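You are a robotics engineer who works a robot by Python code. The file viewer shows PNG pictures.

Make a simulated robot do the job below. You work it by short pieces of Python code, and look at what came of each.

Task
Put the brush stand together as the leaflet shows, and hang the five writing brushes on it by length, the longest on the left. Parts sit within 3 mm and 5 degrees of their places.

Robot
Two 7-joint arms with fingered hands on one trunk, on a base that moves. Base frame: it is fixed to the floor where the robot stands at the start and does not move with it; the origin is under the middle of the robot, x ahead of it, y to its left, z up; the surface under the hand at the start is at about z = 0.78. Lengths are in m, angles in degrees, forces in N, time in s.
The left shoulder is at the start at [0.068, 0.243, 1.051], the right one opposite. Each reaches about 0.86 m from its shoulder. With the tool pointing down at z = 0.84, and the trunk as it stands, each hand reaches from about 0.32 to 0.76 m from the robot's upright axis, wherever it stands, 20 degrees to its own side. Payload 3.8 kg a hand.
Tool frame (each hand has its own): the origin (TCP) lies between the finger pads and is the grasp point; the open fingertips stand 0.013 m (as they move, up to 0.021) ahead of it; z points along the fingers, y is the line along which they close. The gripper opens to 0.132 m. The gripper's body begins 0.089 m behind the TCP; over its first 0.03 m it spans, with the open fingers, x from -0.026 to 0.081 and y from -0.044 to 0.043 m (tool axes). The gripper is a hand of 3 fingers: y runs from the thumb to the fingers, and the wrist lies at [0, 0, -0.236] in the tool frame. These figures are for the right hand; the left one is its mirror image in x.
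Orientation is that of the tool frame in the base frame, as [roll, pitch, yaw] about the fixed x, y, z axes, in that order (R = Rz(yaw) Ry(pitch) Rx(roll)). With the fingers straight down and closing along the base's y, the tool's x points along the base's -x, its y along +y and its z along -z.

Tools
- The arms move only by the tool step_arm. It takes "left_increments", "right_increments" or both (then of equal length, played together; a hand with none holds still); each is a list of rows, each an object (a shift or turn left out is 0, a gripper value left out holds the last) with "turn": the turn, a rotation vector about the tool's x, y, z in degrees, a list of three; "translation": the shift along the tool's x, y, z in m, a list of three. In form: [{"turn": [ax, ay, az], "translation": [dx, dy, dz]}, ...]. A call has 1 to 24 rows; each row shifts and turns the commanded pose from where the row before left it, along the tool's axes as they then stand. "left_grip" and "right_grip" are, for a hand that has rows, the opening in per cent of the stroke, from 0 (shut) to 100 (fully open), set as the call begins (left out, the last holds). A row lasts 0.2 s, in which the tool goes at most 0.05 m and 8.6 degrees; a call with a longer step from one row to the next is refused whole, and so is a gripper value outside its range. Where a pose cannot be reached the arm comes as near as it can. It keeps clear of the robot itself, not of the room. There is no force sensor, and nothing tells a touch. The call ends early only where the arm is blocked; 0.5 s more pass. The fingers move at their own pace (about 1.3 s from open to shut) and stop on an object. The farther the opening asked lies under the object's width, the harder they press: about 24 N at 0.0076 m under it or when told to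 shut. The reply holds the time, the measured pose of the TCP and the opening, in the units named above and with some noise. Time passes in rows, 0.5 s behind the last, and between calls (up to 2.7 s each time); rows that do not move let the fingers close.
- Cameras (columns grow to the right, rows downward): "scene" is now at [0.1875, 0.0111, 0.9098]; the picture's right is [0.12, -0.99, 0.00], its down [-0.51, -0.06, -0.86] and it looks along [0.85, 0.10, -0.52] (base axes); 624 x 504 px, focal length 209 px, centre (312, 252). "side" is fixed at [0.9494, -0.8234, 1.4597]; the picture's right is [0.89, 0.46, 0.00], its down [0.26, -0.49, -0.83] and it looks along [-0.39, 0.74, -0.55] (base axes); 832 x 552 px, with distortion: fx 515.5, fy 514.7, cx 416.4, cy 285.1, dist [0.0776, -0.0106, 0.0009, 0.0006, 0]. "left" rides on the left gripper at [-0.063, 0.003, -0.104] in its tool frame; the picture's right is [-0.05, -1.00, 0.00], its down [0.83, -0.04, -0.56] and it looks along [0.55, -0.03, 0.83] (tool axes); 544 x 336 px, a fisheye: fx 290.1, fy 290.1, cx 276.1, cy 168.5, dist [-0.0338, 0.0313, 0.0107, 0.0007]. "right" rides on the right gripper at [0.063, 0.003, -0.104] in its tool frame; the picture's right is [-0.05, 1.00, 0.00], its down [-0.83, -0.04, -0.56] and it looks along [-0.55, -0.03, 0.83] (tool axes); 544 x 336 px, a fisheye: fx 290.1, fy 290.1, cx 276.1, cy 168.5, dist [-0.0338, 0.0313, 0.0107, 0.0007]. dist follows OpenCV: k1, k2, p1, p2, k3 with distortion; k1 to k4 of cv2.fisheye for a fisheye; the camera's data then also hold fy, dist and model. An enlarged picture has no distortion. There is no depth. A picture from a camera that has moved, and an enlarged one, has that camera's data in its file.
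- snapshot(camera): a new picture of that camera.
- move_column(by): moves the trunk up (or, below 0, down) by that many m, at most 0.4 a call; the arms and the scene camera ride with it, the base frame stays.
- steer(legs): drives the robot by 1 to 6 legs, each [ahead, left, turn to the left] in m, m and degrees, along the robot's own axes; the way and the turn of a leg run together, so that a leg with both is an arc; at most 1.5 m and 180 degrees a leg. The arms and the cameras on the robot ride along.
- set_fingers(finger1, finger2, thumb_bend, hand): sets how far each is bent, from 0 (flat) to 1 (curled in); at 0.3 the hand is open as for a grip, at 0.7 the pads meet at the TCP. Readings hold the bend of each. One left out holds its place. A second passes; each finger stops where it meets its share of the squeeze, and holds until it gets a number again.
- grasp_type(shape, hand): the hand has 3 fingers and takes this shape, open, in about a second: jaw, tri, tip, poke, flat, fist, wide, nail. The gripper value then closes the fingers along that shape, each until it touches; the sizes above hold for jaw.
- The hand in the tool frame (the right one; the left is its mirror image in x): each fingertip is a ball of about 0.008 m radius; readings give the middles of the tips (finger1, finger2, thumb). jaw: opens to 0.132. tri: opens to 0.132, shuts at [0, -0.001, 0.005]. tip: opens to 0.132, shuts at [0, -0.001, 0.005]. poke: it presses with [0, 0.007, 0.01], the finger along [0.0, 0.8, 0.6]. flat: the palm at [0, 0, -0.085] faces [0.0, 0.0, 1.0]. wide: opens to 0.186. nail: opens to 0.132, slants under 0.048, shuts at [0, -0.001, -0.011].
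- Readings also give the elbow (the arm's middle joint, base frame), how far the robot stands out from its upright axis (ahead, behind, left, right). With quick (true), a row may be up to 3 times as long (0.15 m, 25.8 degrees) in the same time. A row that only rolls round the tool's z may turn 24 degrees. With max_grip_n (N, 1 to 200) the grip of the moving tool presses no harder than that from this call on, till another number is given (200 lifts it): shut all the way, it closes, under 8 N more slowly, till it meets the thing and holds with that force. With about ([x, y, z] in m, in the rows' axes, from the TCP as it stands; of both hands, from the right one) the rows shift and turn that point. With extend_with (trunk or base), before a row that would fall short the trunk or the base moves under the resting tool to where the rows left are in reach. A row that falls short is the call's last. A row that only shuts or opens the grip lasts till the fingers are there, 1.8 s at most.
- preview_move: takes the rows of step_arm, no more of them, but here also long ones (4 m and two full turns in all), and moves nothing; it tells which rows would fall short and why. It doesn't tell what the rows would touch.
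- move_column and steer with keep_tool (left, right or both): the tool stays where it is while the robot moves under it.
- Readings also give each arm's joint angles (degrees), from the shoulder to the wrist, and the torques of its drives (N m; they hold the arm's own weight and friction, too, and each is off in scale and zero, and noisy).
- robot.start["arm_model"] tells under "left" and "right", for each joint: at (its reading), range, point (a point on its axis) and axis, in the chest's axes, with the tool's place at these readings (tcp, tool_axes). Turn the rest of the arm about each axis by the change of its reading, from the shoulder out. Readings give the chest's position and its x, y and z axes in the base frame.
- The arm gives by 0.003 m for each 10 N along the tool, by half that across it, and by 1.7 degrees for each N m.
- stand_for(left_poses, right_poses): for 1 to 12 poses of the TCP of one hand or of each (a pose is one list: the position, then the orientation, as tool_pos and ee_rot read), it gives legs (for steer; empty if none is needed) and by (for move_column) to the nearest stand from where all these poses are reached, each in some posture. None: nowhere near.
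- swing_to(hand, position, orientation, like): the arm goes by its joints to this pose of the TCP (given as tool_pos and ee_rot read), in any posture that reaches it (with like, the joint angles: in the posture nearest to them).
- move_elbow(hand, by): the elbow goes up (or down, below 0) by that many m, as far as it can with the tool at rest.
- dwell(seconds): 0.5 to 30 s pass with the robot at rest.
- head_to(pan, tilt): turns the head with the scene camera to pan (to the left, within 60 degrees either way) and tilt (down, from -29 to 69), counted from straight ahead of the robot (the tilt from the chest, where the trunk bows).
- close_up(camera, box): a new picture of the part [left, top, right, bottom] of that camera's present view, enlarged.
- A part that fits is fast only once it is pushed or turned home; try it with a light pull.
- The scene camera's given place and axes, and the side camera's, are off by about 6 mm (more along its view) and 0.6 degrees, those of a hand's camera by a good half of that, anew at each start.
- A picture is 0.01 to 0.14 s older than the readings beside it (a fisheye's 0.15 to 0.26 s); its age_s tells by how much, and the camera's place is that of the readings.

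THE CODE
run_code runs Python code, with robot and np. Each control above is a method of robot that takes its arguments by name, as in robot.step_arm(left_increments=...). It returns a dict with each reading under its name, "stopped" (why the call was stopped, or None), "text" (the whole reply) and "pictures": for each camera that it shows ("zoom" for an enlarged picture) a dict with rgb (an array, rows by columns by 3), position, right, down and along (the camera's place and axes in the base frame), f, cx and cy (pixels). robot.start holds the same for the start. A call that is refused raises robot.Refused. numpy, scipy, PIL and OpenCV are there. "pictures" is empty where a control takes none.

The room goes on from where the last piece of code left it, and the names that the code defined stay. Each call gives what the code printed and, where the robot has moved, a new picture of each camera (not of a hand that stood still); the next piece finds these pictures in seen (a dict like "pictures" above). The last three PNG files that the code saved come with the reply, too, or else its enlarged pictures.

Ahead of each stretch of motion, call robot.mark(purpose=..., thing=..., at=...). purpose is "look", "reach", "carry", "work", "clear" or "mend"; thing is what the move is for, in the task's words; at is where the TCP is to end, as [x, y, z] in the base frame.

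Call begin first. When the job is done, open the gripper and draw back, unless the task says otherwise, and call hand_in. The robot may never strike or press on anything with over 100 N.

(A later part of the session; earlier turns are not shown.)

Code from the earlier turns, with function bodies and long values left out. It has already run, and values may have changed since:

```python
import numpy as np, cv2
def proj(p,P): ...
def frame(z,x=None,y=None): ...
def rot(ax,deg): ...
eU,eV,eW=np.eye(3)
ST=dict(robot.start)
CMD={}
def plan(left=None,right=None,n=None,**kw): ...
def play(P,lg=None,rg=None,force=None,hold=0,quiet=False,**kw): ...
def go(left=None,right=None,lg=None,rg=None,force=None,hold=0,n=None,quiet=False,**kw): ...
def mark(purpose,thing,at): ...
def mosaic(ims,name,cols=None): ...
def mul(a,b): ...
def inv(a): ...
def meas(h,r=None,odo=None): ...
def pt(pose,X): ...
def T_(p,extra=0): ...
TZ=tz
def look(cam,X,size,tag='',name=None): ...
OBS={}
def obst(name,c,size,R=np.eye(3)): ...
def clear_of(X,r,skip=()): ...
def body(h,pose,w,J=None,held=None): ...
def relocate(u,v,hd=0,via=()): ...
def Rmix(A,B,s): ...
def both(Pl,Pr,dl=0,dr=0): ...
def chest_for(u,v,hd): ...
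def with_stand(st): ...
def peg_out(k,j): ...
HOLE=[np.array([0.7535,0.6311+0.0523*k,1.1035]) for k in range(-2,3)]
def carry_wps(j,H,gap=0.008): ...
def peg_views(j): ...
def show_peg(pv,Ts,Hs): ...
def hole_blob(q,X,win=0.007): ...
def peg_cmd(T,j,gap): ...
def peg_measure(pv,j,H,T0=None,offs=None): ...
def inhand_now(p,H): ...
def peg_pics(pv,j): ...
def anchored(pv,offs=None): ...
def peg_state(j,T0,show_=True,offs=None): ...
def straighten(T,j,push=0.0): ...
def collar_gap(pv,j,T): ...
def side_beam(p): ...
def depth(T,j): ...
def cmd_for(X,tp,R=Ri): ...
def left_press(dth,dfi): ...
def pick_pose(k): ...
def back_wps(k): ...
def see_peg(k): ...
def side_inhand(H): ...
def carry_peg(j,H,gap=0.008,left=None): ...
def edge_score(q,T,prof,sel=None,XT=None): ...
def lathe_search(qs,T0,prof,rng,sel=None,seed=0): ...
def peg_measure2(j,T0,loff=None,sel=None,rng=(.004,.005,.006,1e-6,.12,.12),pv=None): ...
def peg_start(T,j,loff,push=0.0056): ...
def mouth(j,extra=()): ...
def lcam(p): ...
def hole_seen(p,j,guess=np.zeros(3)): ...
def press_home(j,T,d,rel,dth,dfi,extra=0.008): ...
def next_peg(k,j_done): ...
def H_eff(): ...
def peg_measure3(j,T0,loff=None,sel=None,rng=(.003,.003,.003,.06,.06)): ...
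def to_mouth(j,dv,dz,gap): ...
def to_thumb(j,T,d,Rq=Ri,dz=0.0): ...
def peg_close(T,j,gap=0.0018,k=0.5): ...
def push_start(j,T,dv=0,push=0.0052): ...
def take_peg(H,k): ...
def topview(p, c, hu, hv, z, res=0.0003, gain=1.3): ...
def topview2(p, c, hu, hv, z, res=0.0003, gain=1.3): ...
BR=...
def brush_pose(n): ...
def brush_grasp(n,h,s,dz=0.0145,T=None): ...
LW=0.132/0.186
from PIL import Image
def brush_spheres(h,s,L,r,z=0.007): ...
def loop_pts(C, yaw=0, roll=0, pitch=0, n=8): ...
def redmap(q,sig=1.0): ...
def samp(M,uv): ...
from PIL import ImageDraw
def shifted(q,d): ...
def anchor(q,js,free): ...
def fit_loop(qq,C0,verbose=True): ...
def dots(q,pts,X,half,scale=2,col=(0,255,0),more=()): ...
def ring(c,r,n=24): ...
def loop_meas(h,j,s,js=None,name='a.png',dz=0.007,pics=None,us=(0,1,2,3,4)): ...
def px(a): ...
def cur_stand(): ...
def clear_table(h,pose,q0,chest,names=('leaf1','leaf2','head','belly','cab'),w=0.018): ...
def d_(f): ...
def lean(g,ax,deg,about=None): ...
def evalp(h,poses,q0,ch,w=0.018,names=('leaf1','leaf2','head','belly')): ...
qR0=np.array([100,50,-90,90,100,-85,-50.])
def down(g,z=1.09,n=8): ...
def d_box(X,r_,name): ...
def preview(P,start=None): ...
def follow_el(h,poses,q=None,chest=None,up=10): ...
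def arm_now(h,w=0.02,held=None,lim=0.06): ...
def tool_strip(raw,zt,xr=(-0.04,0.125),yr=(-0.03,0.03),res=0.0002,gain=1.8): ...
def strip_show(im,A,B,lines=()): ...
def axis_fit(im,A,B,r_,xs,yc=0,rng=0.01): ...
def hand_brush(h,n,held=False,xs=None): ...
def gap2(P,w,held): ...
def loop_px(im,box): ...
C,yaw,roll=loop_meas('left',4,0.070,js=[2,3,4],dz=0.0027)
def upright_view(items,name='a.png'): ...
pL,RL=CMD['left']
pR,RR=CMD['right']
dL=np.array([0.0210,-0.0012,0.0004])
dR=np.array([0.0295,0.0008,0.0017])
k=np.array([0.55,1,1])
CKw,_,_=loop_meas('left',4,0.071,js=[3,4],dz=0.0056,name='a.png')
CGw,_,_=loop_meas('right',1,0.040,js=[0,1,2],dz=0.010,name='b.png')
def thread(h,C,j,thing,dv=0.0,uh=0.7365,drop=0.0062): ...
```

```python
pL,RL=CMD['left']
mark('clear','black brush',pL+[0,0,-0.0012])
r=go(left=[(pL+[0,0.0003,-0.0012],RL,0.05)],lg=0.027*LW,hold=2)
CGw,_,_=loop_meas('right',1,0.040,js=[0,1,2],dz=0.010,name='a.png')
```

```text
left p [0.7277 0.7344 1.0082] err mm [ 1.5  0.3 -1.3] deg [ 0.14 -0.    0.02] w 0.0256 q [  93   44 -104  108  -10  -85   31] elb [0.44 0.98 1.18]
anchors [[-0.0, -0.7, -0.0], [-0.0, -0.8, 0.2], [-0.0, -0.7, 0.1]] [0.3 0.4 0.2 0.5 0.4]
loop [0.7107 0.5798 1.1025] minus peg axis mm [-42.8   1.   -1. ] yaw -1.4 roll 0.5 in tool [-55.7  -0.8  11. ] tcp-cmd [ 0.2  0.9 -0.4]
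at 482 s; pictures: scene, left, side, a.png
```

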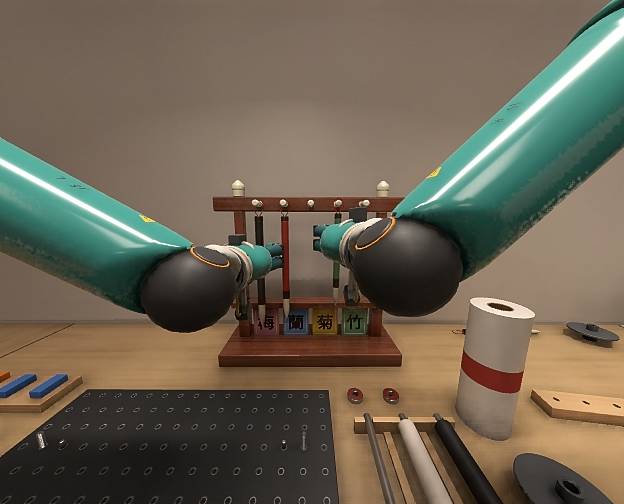

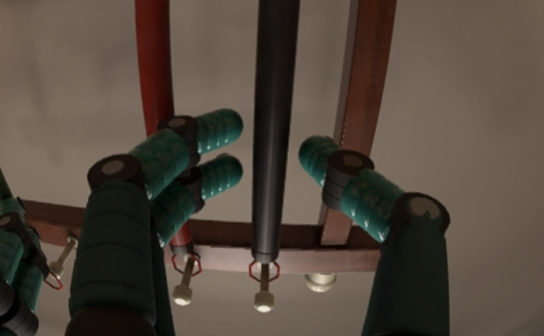

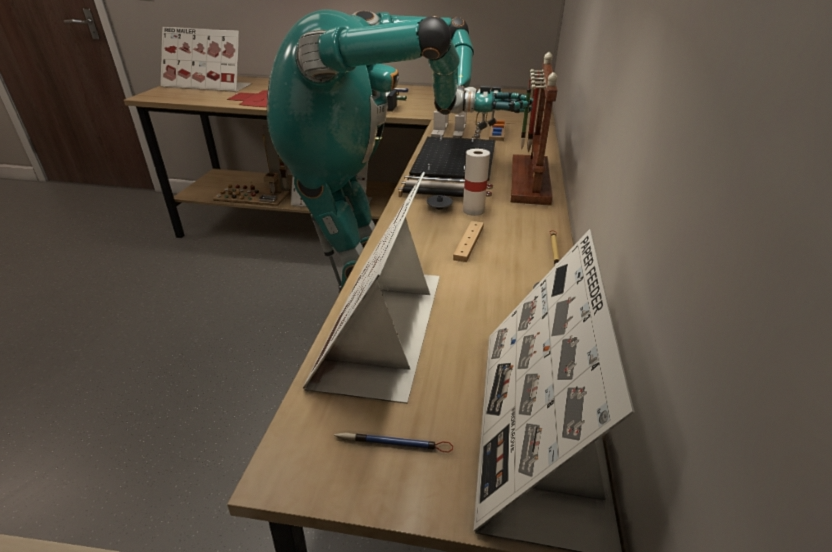

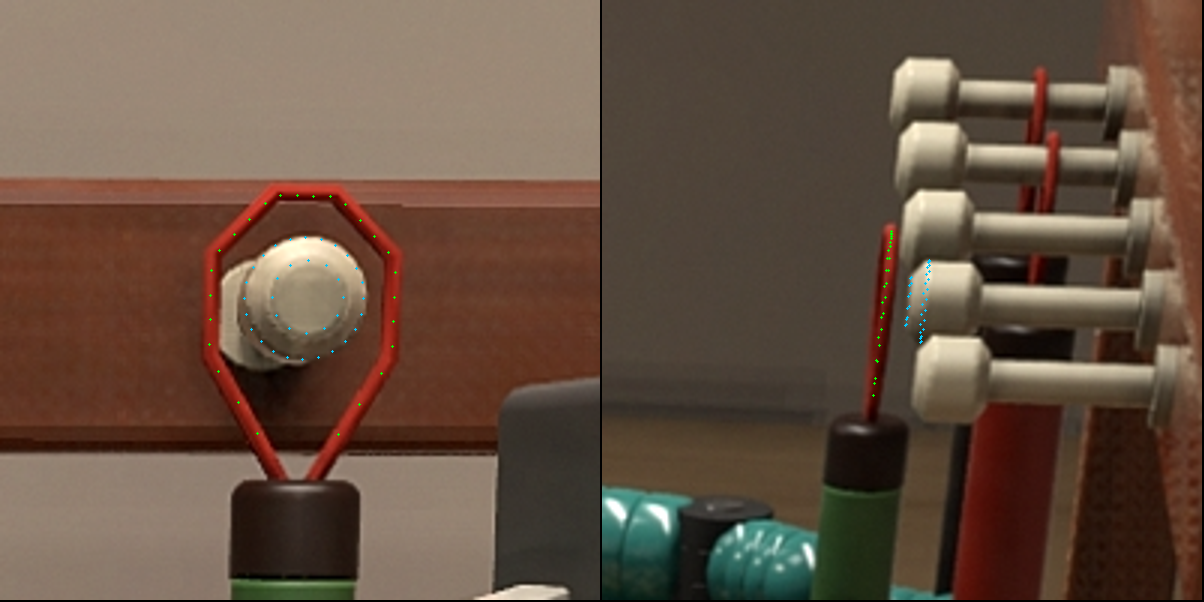

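```python
r=thread('right',CGw,1,'green brush',drop=0.0066)
CG2,_,_=loop_meas('right',1,0.039,js=[0,1,2],dz=0.0108,name='a.png')
```

```text
right p [0.7265 0.5808 1.0419] err mm [1.2 2.6 0.3] deg [-0.04 -0.09  0.32] w 0.0072 q [ 108   36 -118  107   -3  -85   44] elb [0.45 0.35 1.25]
anchors [[-0.0, -0.8, 0.0], [-0.0, -1.0, -0.1], [-0.0, -0.8, -0.0]] [0.3 0.4 0.2 0.5 0.4]
loop [0.737  0.5794 1.0973] minus peg axis mm [-16.5   0.6  -6.2] yaw -3.2 roll -0.1 in tool [-55.4  -2.3  10.5] tcp-cmd [1.2 2.6 0.3]
at 484 s; pictures: scene, right, side, a.png
```

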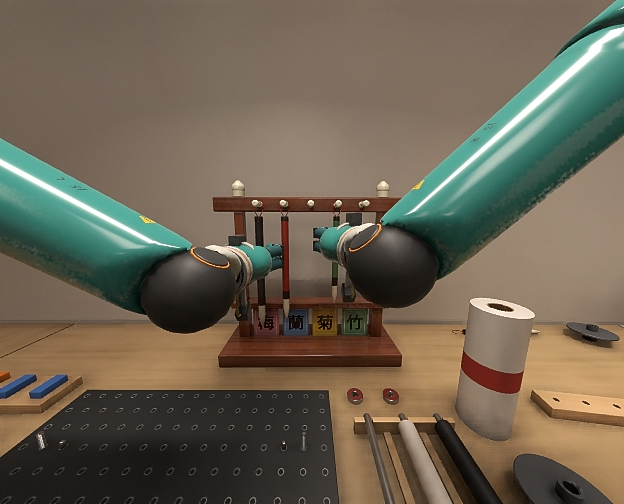

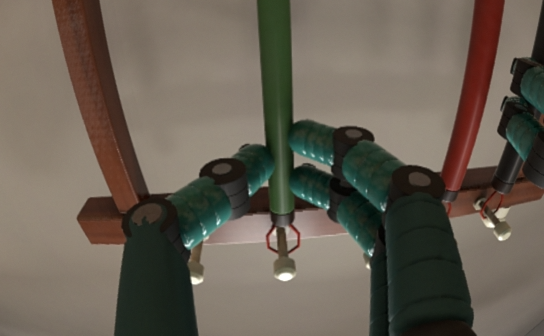

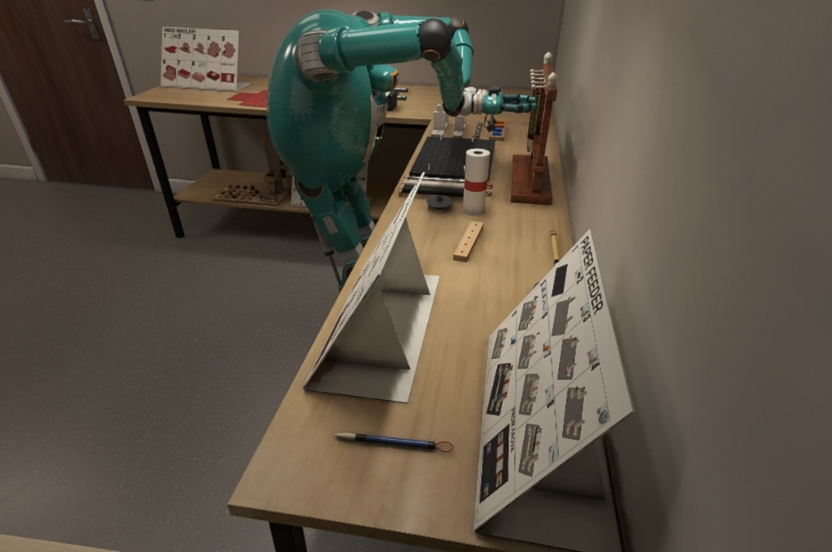

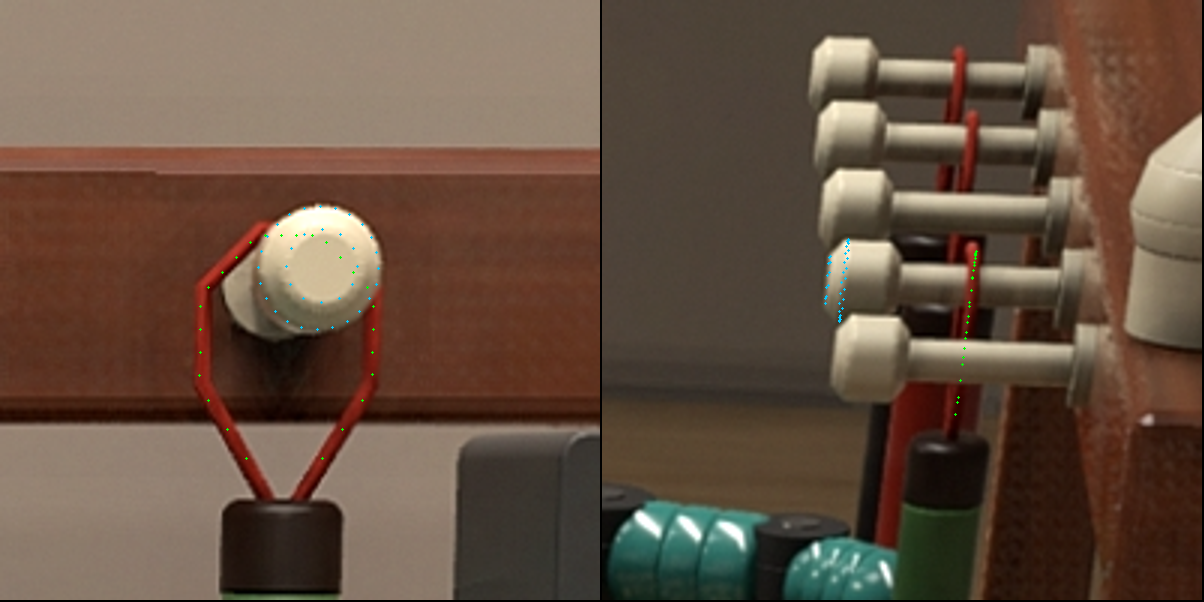

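```python
pR,RR=CMD['right']
mark('clear','green brush',pR+[0,0,-0.0008])
r=go(right=[(pR+[0,-0.0003,-0.0008],RR,0.05)],rg=0.024,hold=2)
sc=T_(look('scene',np.array([0.70,0.657,1.02]),0.16))
im=Image.fromarray(np.clip(sc['rgb']*1.4,0,255).astype(np.uint8)).resize((1248,1008),Image.BICUBIC); d=ImageDraw.Draw(im)
for h in ('left','right'):
    m=meas(h)
    for y in (0.04,0.045,0.05,0.055,0.06):
        P_=np.array([pt(m,np.array([x,y,-0.046])) for x in (-0.03,0.03)]); uv=(proj(sc,P_)+0.5)*2; d.line([tuple(x) for x in uv],fill=(255,255,0) if y!=0.05 else (255,0,0))
im.save('a.png'); print(ST['left_gripper_width'],ST['right_gripper_width'])
```

```text
right p [0.7257 0.58   1.0409] err mm [0.4 2.2 0.1] deg [-0.04 -0.09  0.12] w 0.0235 q [ 108   36 -118  107   -3  -85   44] elb [0.45 0.35 1.25]
0.0262 0.0235
at 486 s; pictures: scene, right, side, a.png
```

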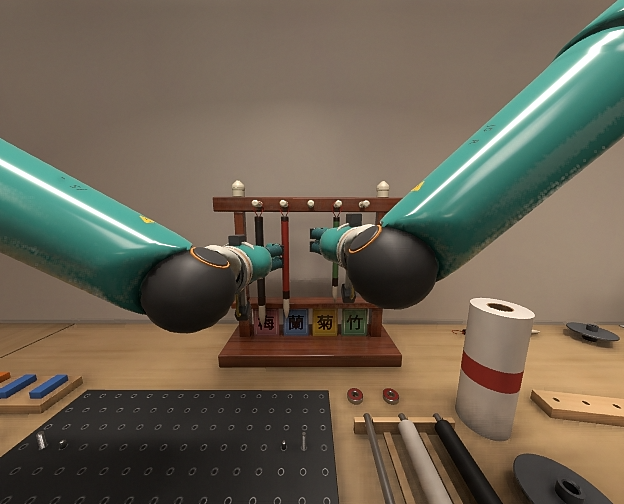

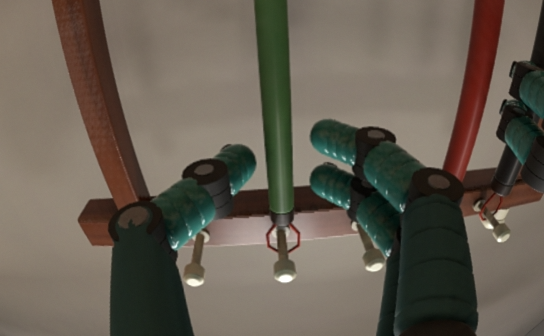

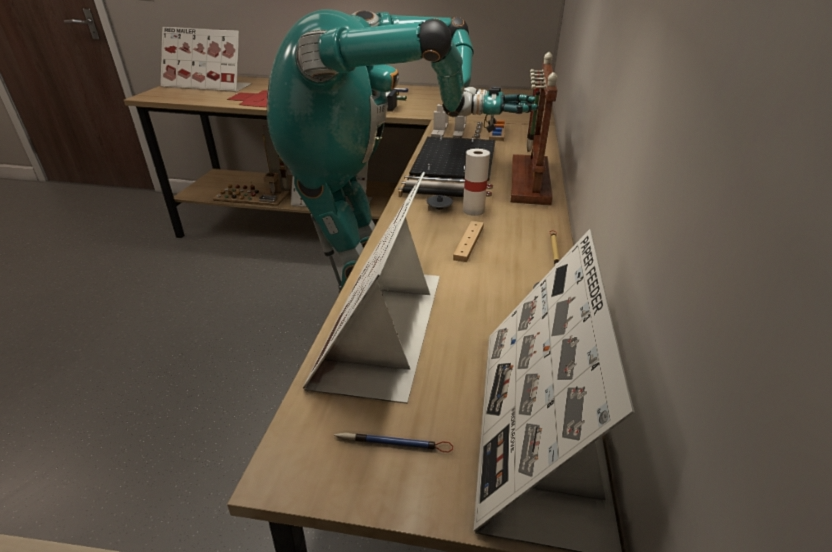

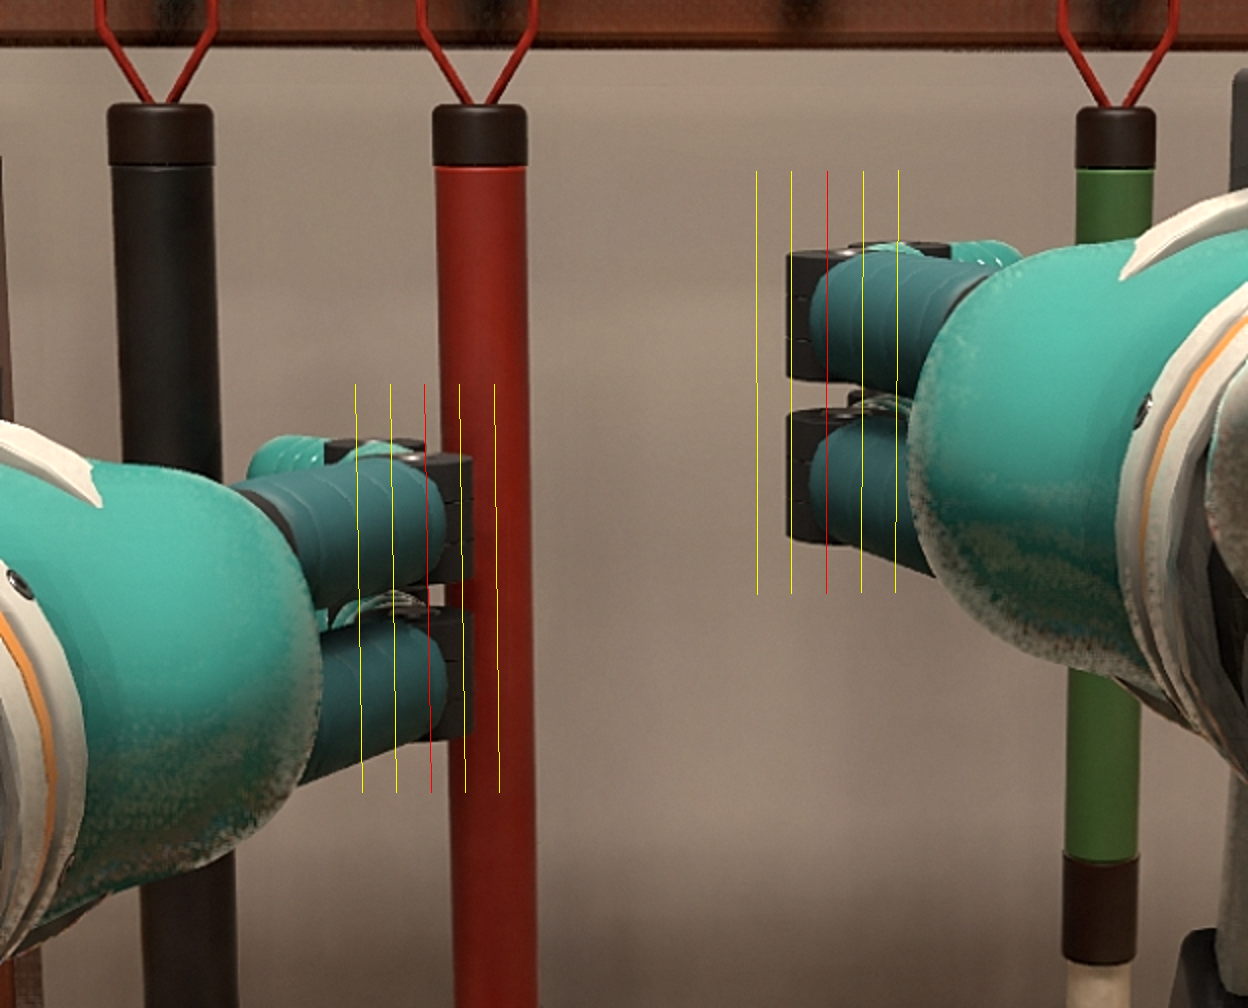

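```python
Y=np.array([0.82,0.13,TZ])
sd=T_(look('side',Y,0.30)); sc=T_(look('scene',Y,0.30))
def lines_on(q,us,v0,v1,z,scale=2):
    im=Image.fromarray(np.clip(q['rgb']*1.6,0,255).astype(np.uint8)); im=im.resize((int(im.width*scale),int(im.height*scale)),Image.BICUBIC); d=ImageDraw.Draw(im)
    for u_ in us:
        for v_ in np.linspace(v0,v1,25):
            x,y=(proj(q,np.array([[u_,v_,z]]))[0]+0.5)*scale; d.ellipse([x-1,y-1,x+1,y+1],fill=(0,255,255))
    return im
s0=dict(robot.start['pictures']['scene'])
for a in [(100,762),(300,728),(500,693),(700,662),(950,622)]:
    pass
Rt=rot(eW,-18)
im0=Image.fromarray(np.clip(s0['rgb']*2.5,0,255).astype(np.uint8)).resize((1872,1512),Image.BICUBIC); d=ImageDraw.Draw(im0)
for u_,col in ((0.85,(0,255,255)),(0.87,(255,0,0))):
    for v_ in np.linspace(-1.2,0.9,50):
        x,y=(proj(s0,(Rt.T@np.array([u_,v_,0]))[None])[0]+0.5)*3; d.ellipse([x-1,y-1,x+1,y+1],fill=col)
mosaic([lines_on(sd,[0.8095,0.86],0.0,0.26,TZ,1.2),lines_on(sc,[0.8095,0.86],0.0,0.26,TZ,1.2)],'a.png',2)
im0.crop((0,850,1700,1200)).save('b.png')
```

```text
at 486 s; pictures: a.png, b.png
```

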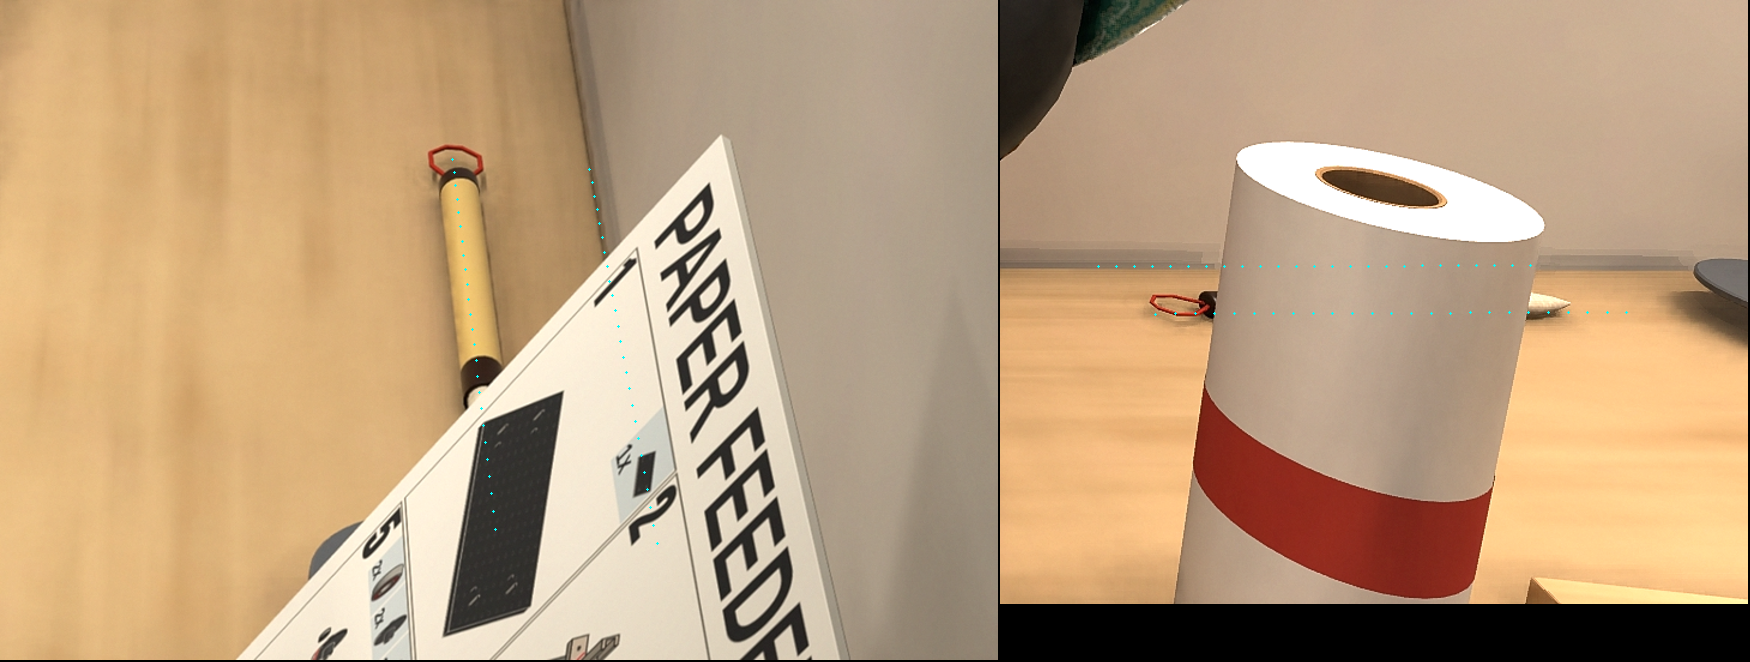

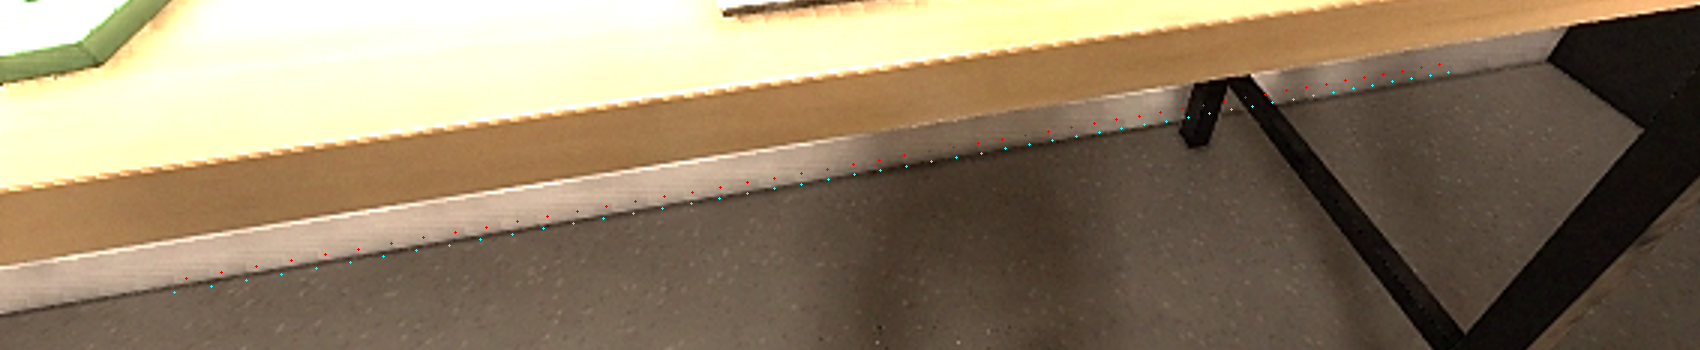

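```python
obst('blackb',np.array([0.737,0.7357,0.975]),np.array([0.017,0.017,0.27])); obst('greenb',np.array([0.737,0.5788,1.0]),np.array([0.013,0.013,0.21]))
print(OBS['wall'],OBS['disc'],OBS['holder'],OBS['roll'],OBS['roll2'])
BR['blue']['cap']=np.array([0.5865,-0.528]); BR['blue']['tip']=np.array([0.4225,-0.5335])
gB=brush_grasp('blue','right',0.056)
gY=lean(brush_grasp('yellow','left',0.068),eV,-7); print(gY)
def evalq(h,poses,q0,ch,w=0.018,held=None,lim=0.06):
    best={}; fl=follow_el(h,poses,q0,ch,up=15)
    for pose,(q,e,a,J) in zip(poses,fl):
        X,r_=body(h,pose,w,J,held)
        for n,d in clear_of(X,r_).items(): best[n]=min(best.get(n,9),d)
    q,e,a,J=fl[-1]
    return q.round(),round(max(f[1] for f in fl)*1e3,1),J[1].round(2),round(np.linalg.norm(J[0]-J[2]),3),{n:int(d*1e3) for n,d in best.items() if d<lim}
for st_ in [(0.15,-0.13,-18),(0.16,-0.10,-18),(0.16,-0.07,-20),(0.16,-0.04,-24),(0.16,-0.10,-12)]:
    ch,T=chest_for(*st_); with_stand(st_); print(st_)
    print('  L',evalq('left',[(gY[0]-gY[1][:,2]*b,gY[1]) for b in (0.1,0.05,0)],np.array([90,30,-90,60,90,-70,50.]),ch))
    print('  R',evalq('right',down(gB),qR0,ch))
with_stand((0.104,0.6335,-0.6))
```

```text
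(array([0.965, 0.3  , 1.2  ]), array([0.1, 1.5, 1. ]), array([[1., 0., 0.],
       [0., 1., 0.],
       [0., 0., 1.]])) (array([0.475, 0.385, 0.8  ]), array([0.035, 0.035, 0.02 ]), array([[1., 0., 0.],
       [0., 1., 0.],
       [0., 0., 1.]])) (array([0.586, 0.16 , 0.788]), array([0.03 , 0.105, 0.008]), array([[1., 0., 0.],
       [0., 1., 0.],
       [0., 0., 1.]])) (array([0.563, 0.385, 0.869]), array([0.031, 0.04 , 0.089]), array([[1., 0., 0.],
       [0., 1., 0.],
       [0., 0., 1.]])) (array([0.563, 0.385, 0.869]), array([0.04 , 0.031, 0.089]), array([[1., 0., 0.],
       [0., 1., 0.],
       [0., 0., 1.]]))
(array([0.8086, 0.161 , 0.7942]), array([[ 0.    ,  0.9925,  0.1219],
       [ 1.    ,  0.    ,  0.    ],
       [ 0.    ,  0.1219, -0.9925]]))
(0.15, -0.13, -18)
  L (array([ 69.,  69., -78.,  65.,  92., -61.,  29.]), np.float64(0.0), array([0.52, 0.26, 1.14]), np.float64(0.555), {'wall': 0, 'table': -1})
  R (array([ 79.,  61., -87.,  90.,  86., -66., -62.]), np.float64(0.0), array([ 0.28, -0.64,  1.15]), np.float64(0.479), {'table': 0, 'leaf1': 38})
(0.16, -0.1, -18)
  L (array([ 70.,  68., -79.,  70.,  90., -61.,  35.]), np.float64(0.0), array([0.54, 0.29, 1.14]), np.float64(0.542), {'wall': 0, 'table': -1})
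  R (array([ 76.,  64., -85.,  90.,  87., -66., -67.]), np.float64(0.0), array([ 0.27, -0.62,  1.15]), np.float64(0.482), {'table': 0, 'leaf1': 38})
(0.16, -0.07, -20)
  L (array([ 70.,  69., -79.,  73.,  88., -61.,  40.]), np.float64(0.0), array([0.55, 0.31, 1.15]), np.float64(0.534), {'wall': 0, 'table': -1})
  R (array([ 77.,  62., -85.,  83.,  89., -66., -74.]), np.float64(0.0), array([ 0.26, -0.59,  1.15]), np.float64(0.502), {'table': 0, 'leaf1': 38})
(0.16, -0.04, -24)
  L (array([ 68.,  72., -78.,  78.,  86., -61.,  46.]), np.float64(0.0), array([0.56, 0.33, 1.15]), np.float64(0.52), {'wall': 0, 'table': -1})
  R (array([ 79.,  57., -86.,  74.,  92., -67., -82.]), np.float64(0.0), array([ 0.25, -0.55,  1.15]), np.float64(0.532), {'table': 0, 'leaf1': 38})
(0.16, -0.1, -12)
  L (array([ 76.,  58., -83.,  61.,  92., -62.,  31.]), np.float64(0.0), array([0.52, 0.27, 1.14]), np.float64(0.564), {'wall': 0, 'table': -1})
  R (array([ 70.,  73., -80.,  96.,  85., -66., -64.]), np.float64(0.0), array([ 0.28, -0.63,  1.16]), np.float64(0.46), {'table': 0, 'leaf1': 38})
at 486 s; pictures: none, as the robot has not moved
```

```python
S3=(0.15,-0.06,-21)
ch3,T3=chest_for(*S3)
trR=mul(inv(T3),(gB[0]+[0,0,0.32],gB[1]))
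trL=(np.array([0.49,0.985,1.03]),inv(T3)[1]@frame(-eW,x=eV))
print(trR,trL,mul(T3,trL)[0])
pL,RL=CMD['left']; pR,RR=CMD['right']
Pl=plan(left=[(pL-RL[:,2]*0.045,RL,0.3),(np.array([0.62,0.83,1.0]),Rmix(RL,trL[1],0.45),0.9),(trL[0],trL[1],0.9)])['left']
Pr=plan(right=[(pR-RR[:,2]*0.045,RR,0.3),(np.array([0.64,0.50,1.06]),Rmix(RR,trR[1],0.45),0.9),(trR[0],trR[1],0.9)])['right']
P=both(Pl,Pr,0,0); print(len(Pl),len(Pr))
def evalP(P,w,held={},lim=0.05,up=20):
    for h in P:
        best={}; bad=[]
        for i,((q,e,a,J),pose) in enumerate(zip(follow_el(h,P[h],up=up),P[h])):
            X,r_=body(h,pose,w[h],J,held.get(h))
            for k,v in clear_of(X,r_).items():
                if v<best.get(k,(9,))[0]: best[k]=(v,i)
            if e>0.001 or abs(q[5])>108 or q[3]>132: bad.append((i,q.round().tolist(),round(e*1e3,1)))
        print(h,q.round(),J[1].round(2),{k:(int(v[0]*1e3),v[1]) for k,v in best.items() if v[0]<lim},bad)
evalP(P,{'left':0.026,'right':0.024})
print(gap2(P,{'left':0.026,'right':0.024},{}))
print(preview(P))
```

```text
(array([0.6265, 0.3275, 1.1143]), array([[-0.9256, -0.3785,  0.    ],
       [-0.3785,  0.9256,  0.    ],
       [ 0.    ,  0.    , -1.    ]])) (array([0.49 , 0.985, 1.03 ]), array([[-0.3473,  0.9378,  0.    ],
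       [ 0.9378,  0.3473,  0.    ],
       [ 0.    ,  0.    , -1.    ]])) [0.6308 0.1341 1.03  ]
23 17
left [ 120.   95. -107.  117.  108.  -80.   61.] [0.25 1.15 1.31] {'post2': (26, 0), 'redb': (12, 0), 'blackb': (2, 0)} []
right [ 121.   69. -100.   78.  116.  -91.  -83.] [0.35 0.21 1.33] {'beam': (39, 0), 'peg2': (37, 0), 'peg1': (37, 1), 'peg0': (46, 0), 'greenb': (5, 0)} []
(32, 0)
every row is in reach
left fingertips at the last pose, as now bent (base frame): [[0.184, 1.09, 1.024], [0.169, 1.109, 1.025], [0.143, 1.073, 1.026]]
right fingertips at the last pose, as now bent (base frame): [[0.472, 0.512, 1.109], [0.49, 0.528, 1.109], [0.508, 0.489, 1.11]]
at 486 s; pictures: scene, side
```

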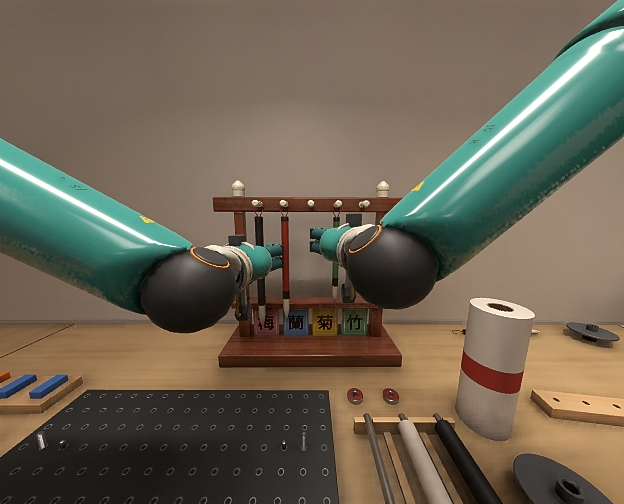

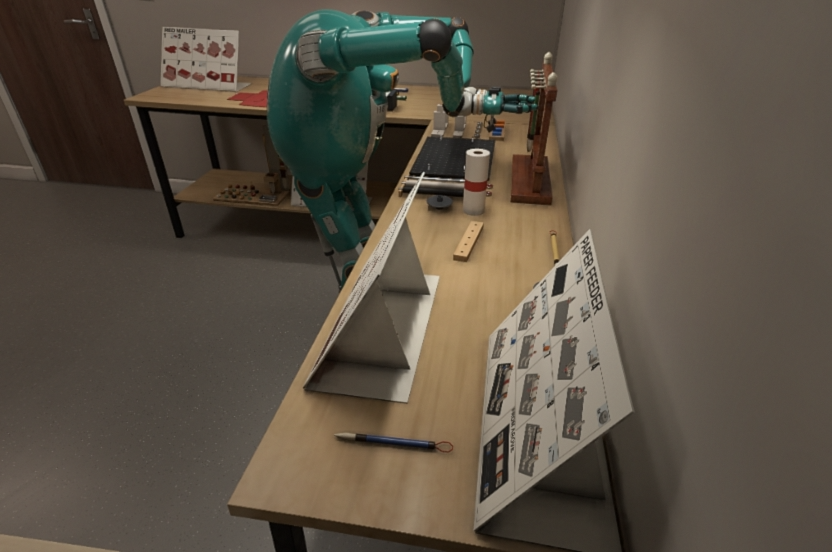

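```python
trL=(np.array([0.515,0.955,1.025]),trL[1])
Pl=plan(left=[(pL-RL[:,2]*0.045,RL,0.3),(np.array([0.62,0.82,1.0]),Rmix(RL,trL[1],0.45),0.95),(trL[0],trL[1],0.95)])['left']
P=both(Pl,Pr,0,0)
mark('clear','black brush and green brush',trL[0])
r=play(P)
a=look('scene',np.array([0.735,0.63,0.98]),0.42); b=look('side',np.array([0.735,0.63,1.0]),0.40)
mosaic([Image.fromarray(q['rgb']) for q in (a,b)],'a.png',2)
```

```text
left p [0.5157 0.9566 1.0262] err mm [0.7 1.6 1.2] deg [-0.02 -0.22  0.  ] w 0.0262 q [ 80  86 -57 113 101 -94  68] elb [0.29 1.15 1.23]
right p [0.6275 0.3287 1.1104] err mm [ 0.9  1.2 -3.9] deg [-0.18 -0.08  0.18] w 0.0236 q [ 131   67 -119   78  126  -83  -88] elb [0.34 0.22 1.37]
at 491 s; pictures: scene, right, left, side, a.png
```

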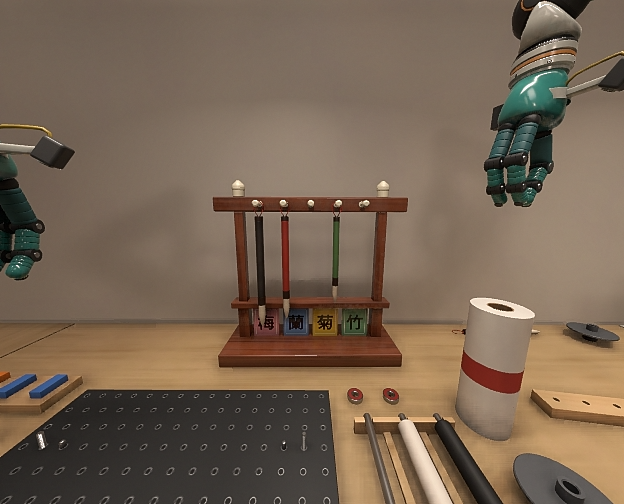

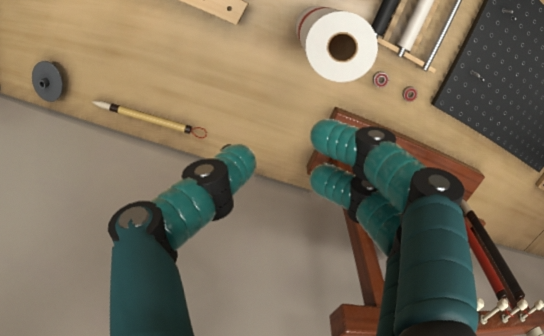

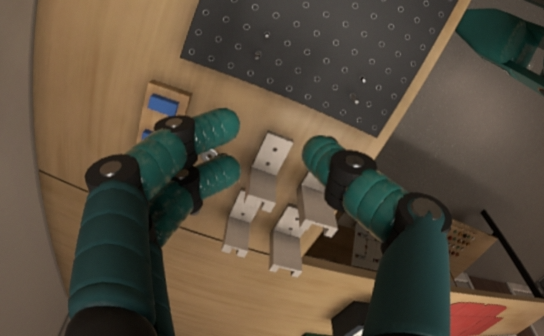

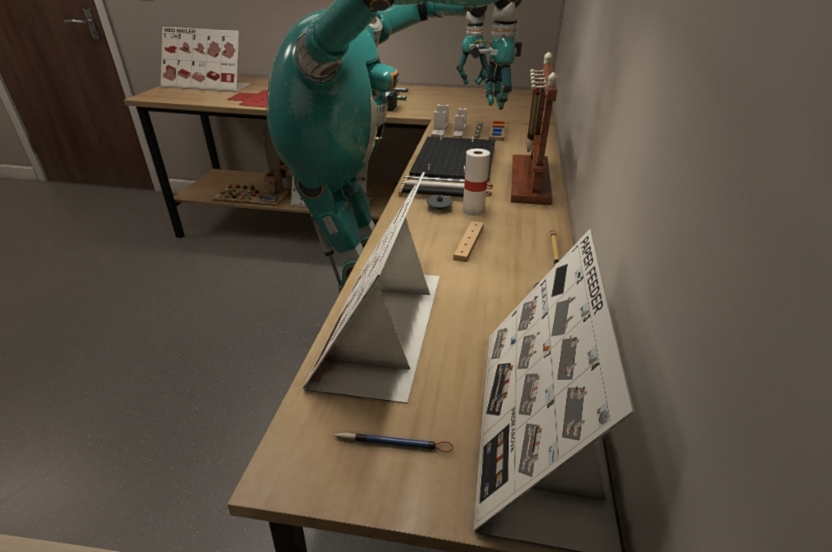

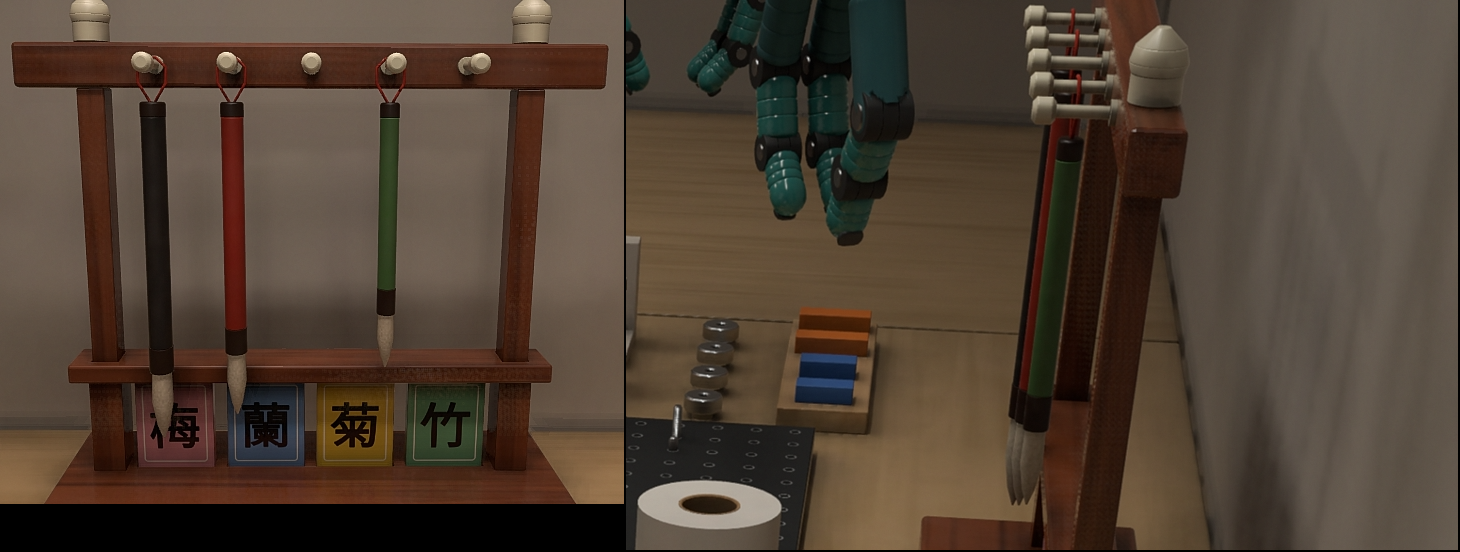

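```python
mark('reach','blue brush',gB[0]+[0,0,0.32])
relocate(*S3)
print(meas('left')[0],meas('right'))
c=np.array([0.52,-0.53,TZ+0.0057])
rr_=T_(look('right',np.array([0.56,-0.53,TZ]),0.22)); sd=T_(look('side',c,0.30))
ims=[topview2(q,c[:2],0.12,0.06,TZ+0.0057,0.0004) for q in (rr_,sd)]
mosaic(ims,'a.png',2)
```

```text
robot [ 0.1521 -0.0603] -19.9 chest [ 0.1436 -0.0556  1.1743] pitch 10.0 [-0.471, 0.011] [0.574, 0.28, 0.59, 0.488] t 497.1
[0.6479 0.1022 1.0258] (array([ 0.5399, -0.5259,  1.1112]), array([[-0.9989, -0.0475,  0.0018],
       [-0.0475,  0.9989, -0.0017],
       [-0.0017, -0.0017, -1.    ]]))
at 497 s; pictures: scene, right, left, side, a.png
```

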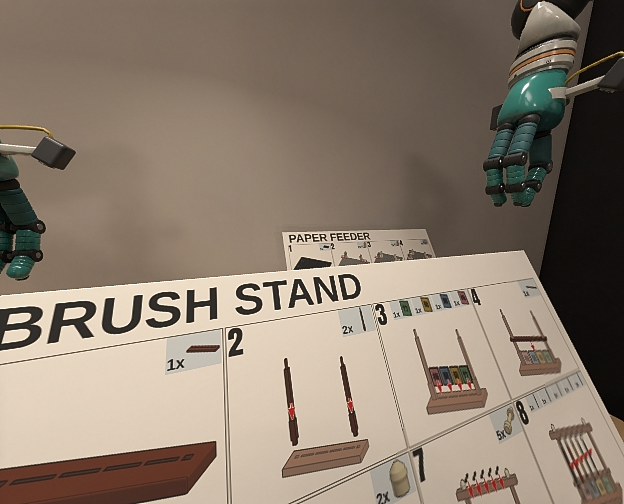

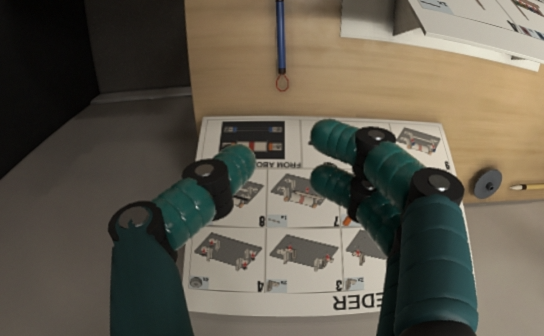

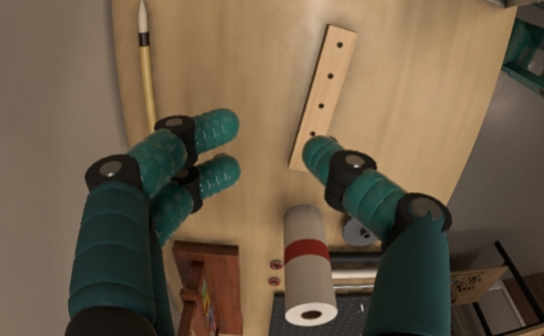

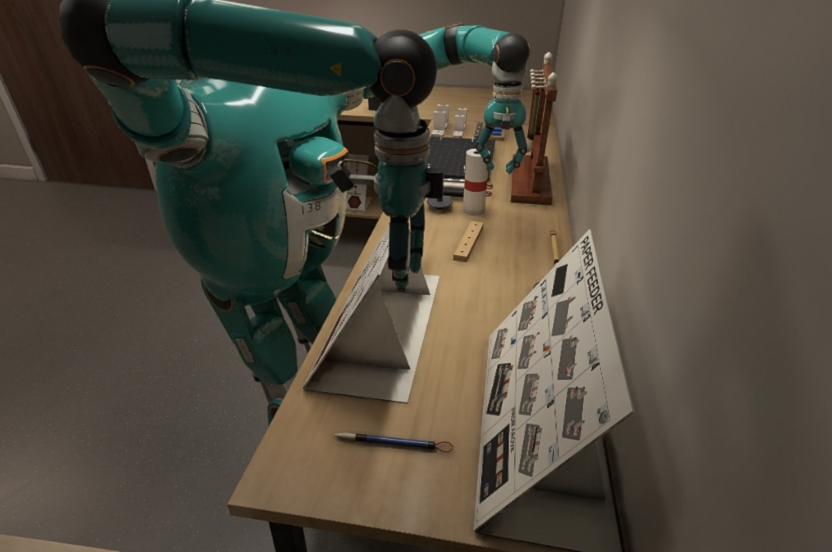

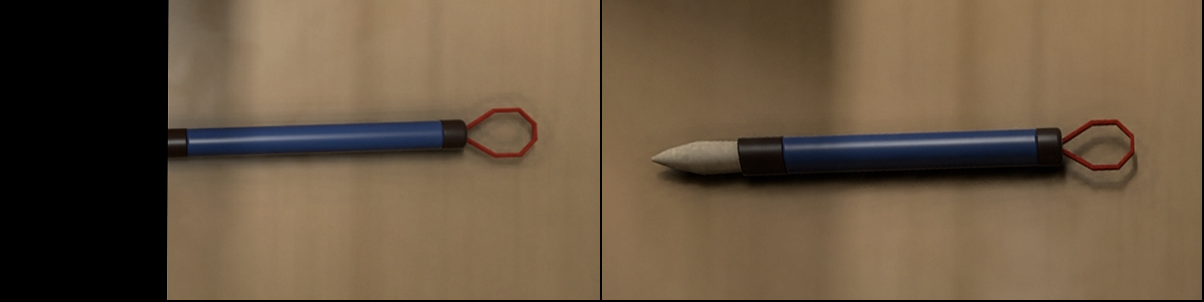

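```python
BR['blue']['cap']=np.array([0.5864,-0.5240]); BR['blue']['tip']=np.array([0.4225,-0.5290])
BR['yellow']['cap']=np.array([0.8110,0.232]); BR['yellow']['tip']=np.array([0.8110,0.031])
gB=brush_grasp('blue','right',0.056); gY=lean(brush_grasp('yellow','left',0.068),eV,-7)
preB=gB[0]+[0,0,0.036]; preY=gY[0]-gY[1][:,2]*0.045+[-0.003,0,0]
pL,RL=CMD['left']; pR,RR=CMD['right']
Pl=plan(left=[(preY-gY[1][:,2]*0.06+[-0.015,0,0],gY[1],0.7),(preY,gY[1],0.35)])['left']
Pr=plan(right=[(gB[0]+[0,0,0.10],gB[1],0.7),(preB,gB[1],0.35)])['right']
P=both(Pl,Pr,0,0); print(len(Pl),len(Pr))
evalP(P,{'left':0.021,'right':0.02})
mark('reach','blue brush',gB[0])
r=play(P,lg=0.021*LW,rg=0.021)
arm_now('right'); arm_now('left')
fB,I1=hand_brush('right','blue',xs=(-0.03,0.04))
fY,I2=hand_brush('left','yellow',xs=(-0.04,0.03))
z=look('side',np.array([0.825,0.165,0.87]),0.22)
mosaic([I1,I2,Image.fromarray(np.clip(z['rgb']*1.5,0,255).astype(np.uint8))],'a.png',2)
```

```text
12 12
left [ 78.  73. -86.  78.  93. -62.  42.] [0.54 0.32 1.18] {'wall': (6, 11), 'table': (42, 11)} []
right [ 85.  64. -92.  84.  95. -66. -75.] [ 0.26 -0.58  1.18] {'table': (36, 11), 'leaf1': (33, 3)} []
left p [0.8018 0.1646 0.8386] err mm [ 0.1  0.6 -0.3] deg [0.1  0.2  0.22] w 0.0205 q [ 66  71 -65  78  83 -71  42] elb [0.54 0.33 1.14]
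right p [ 0.5338 -0.5265  0.8294] err mm [ 3.4 -0.8 -0.9] deg [-0.1  -0.   -0.13] w 0.0218 q [ 104   58 -124   83  115  -50  -80] elb [ 0.3  -0.55  1.25]
right elbow [ 0.296 -0.546  1.247] {'table': 35}
left elbow [0.534 0.329 1.146] {'wall': 6, 'table': 42}
zt 0.0440 y0 0.8 mm slope 0.00 deg r 5.60
zt 0.0524 y0 1.8 mm slope -0.00 deg r 7.00
at 500 s; pictures: scene, right, left, side, a.png
```

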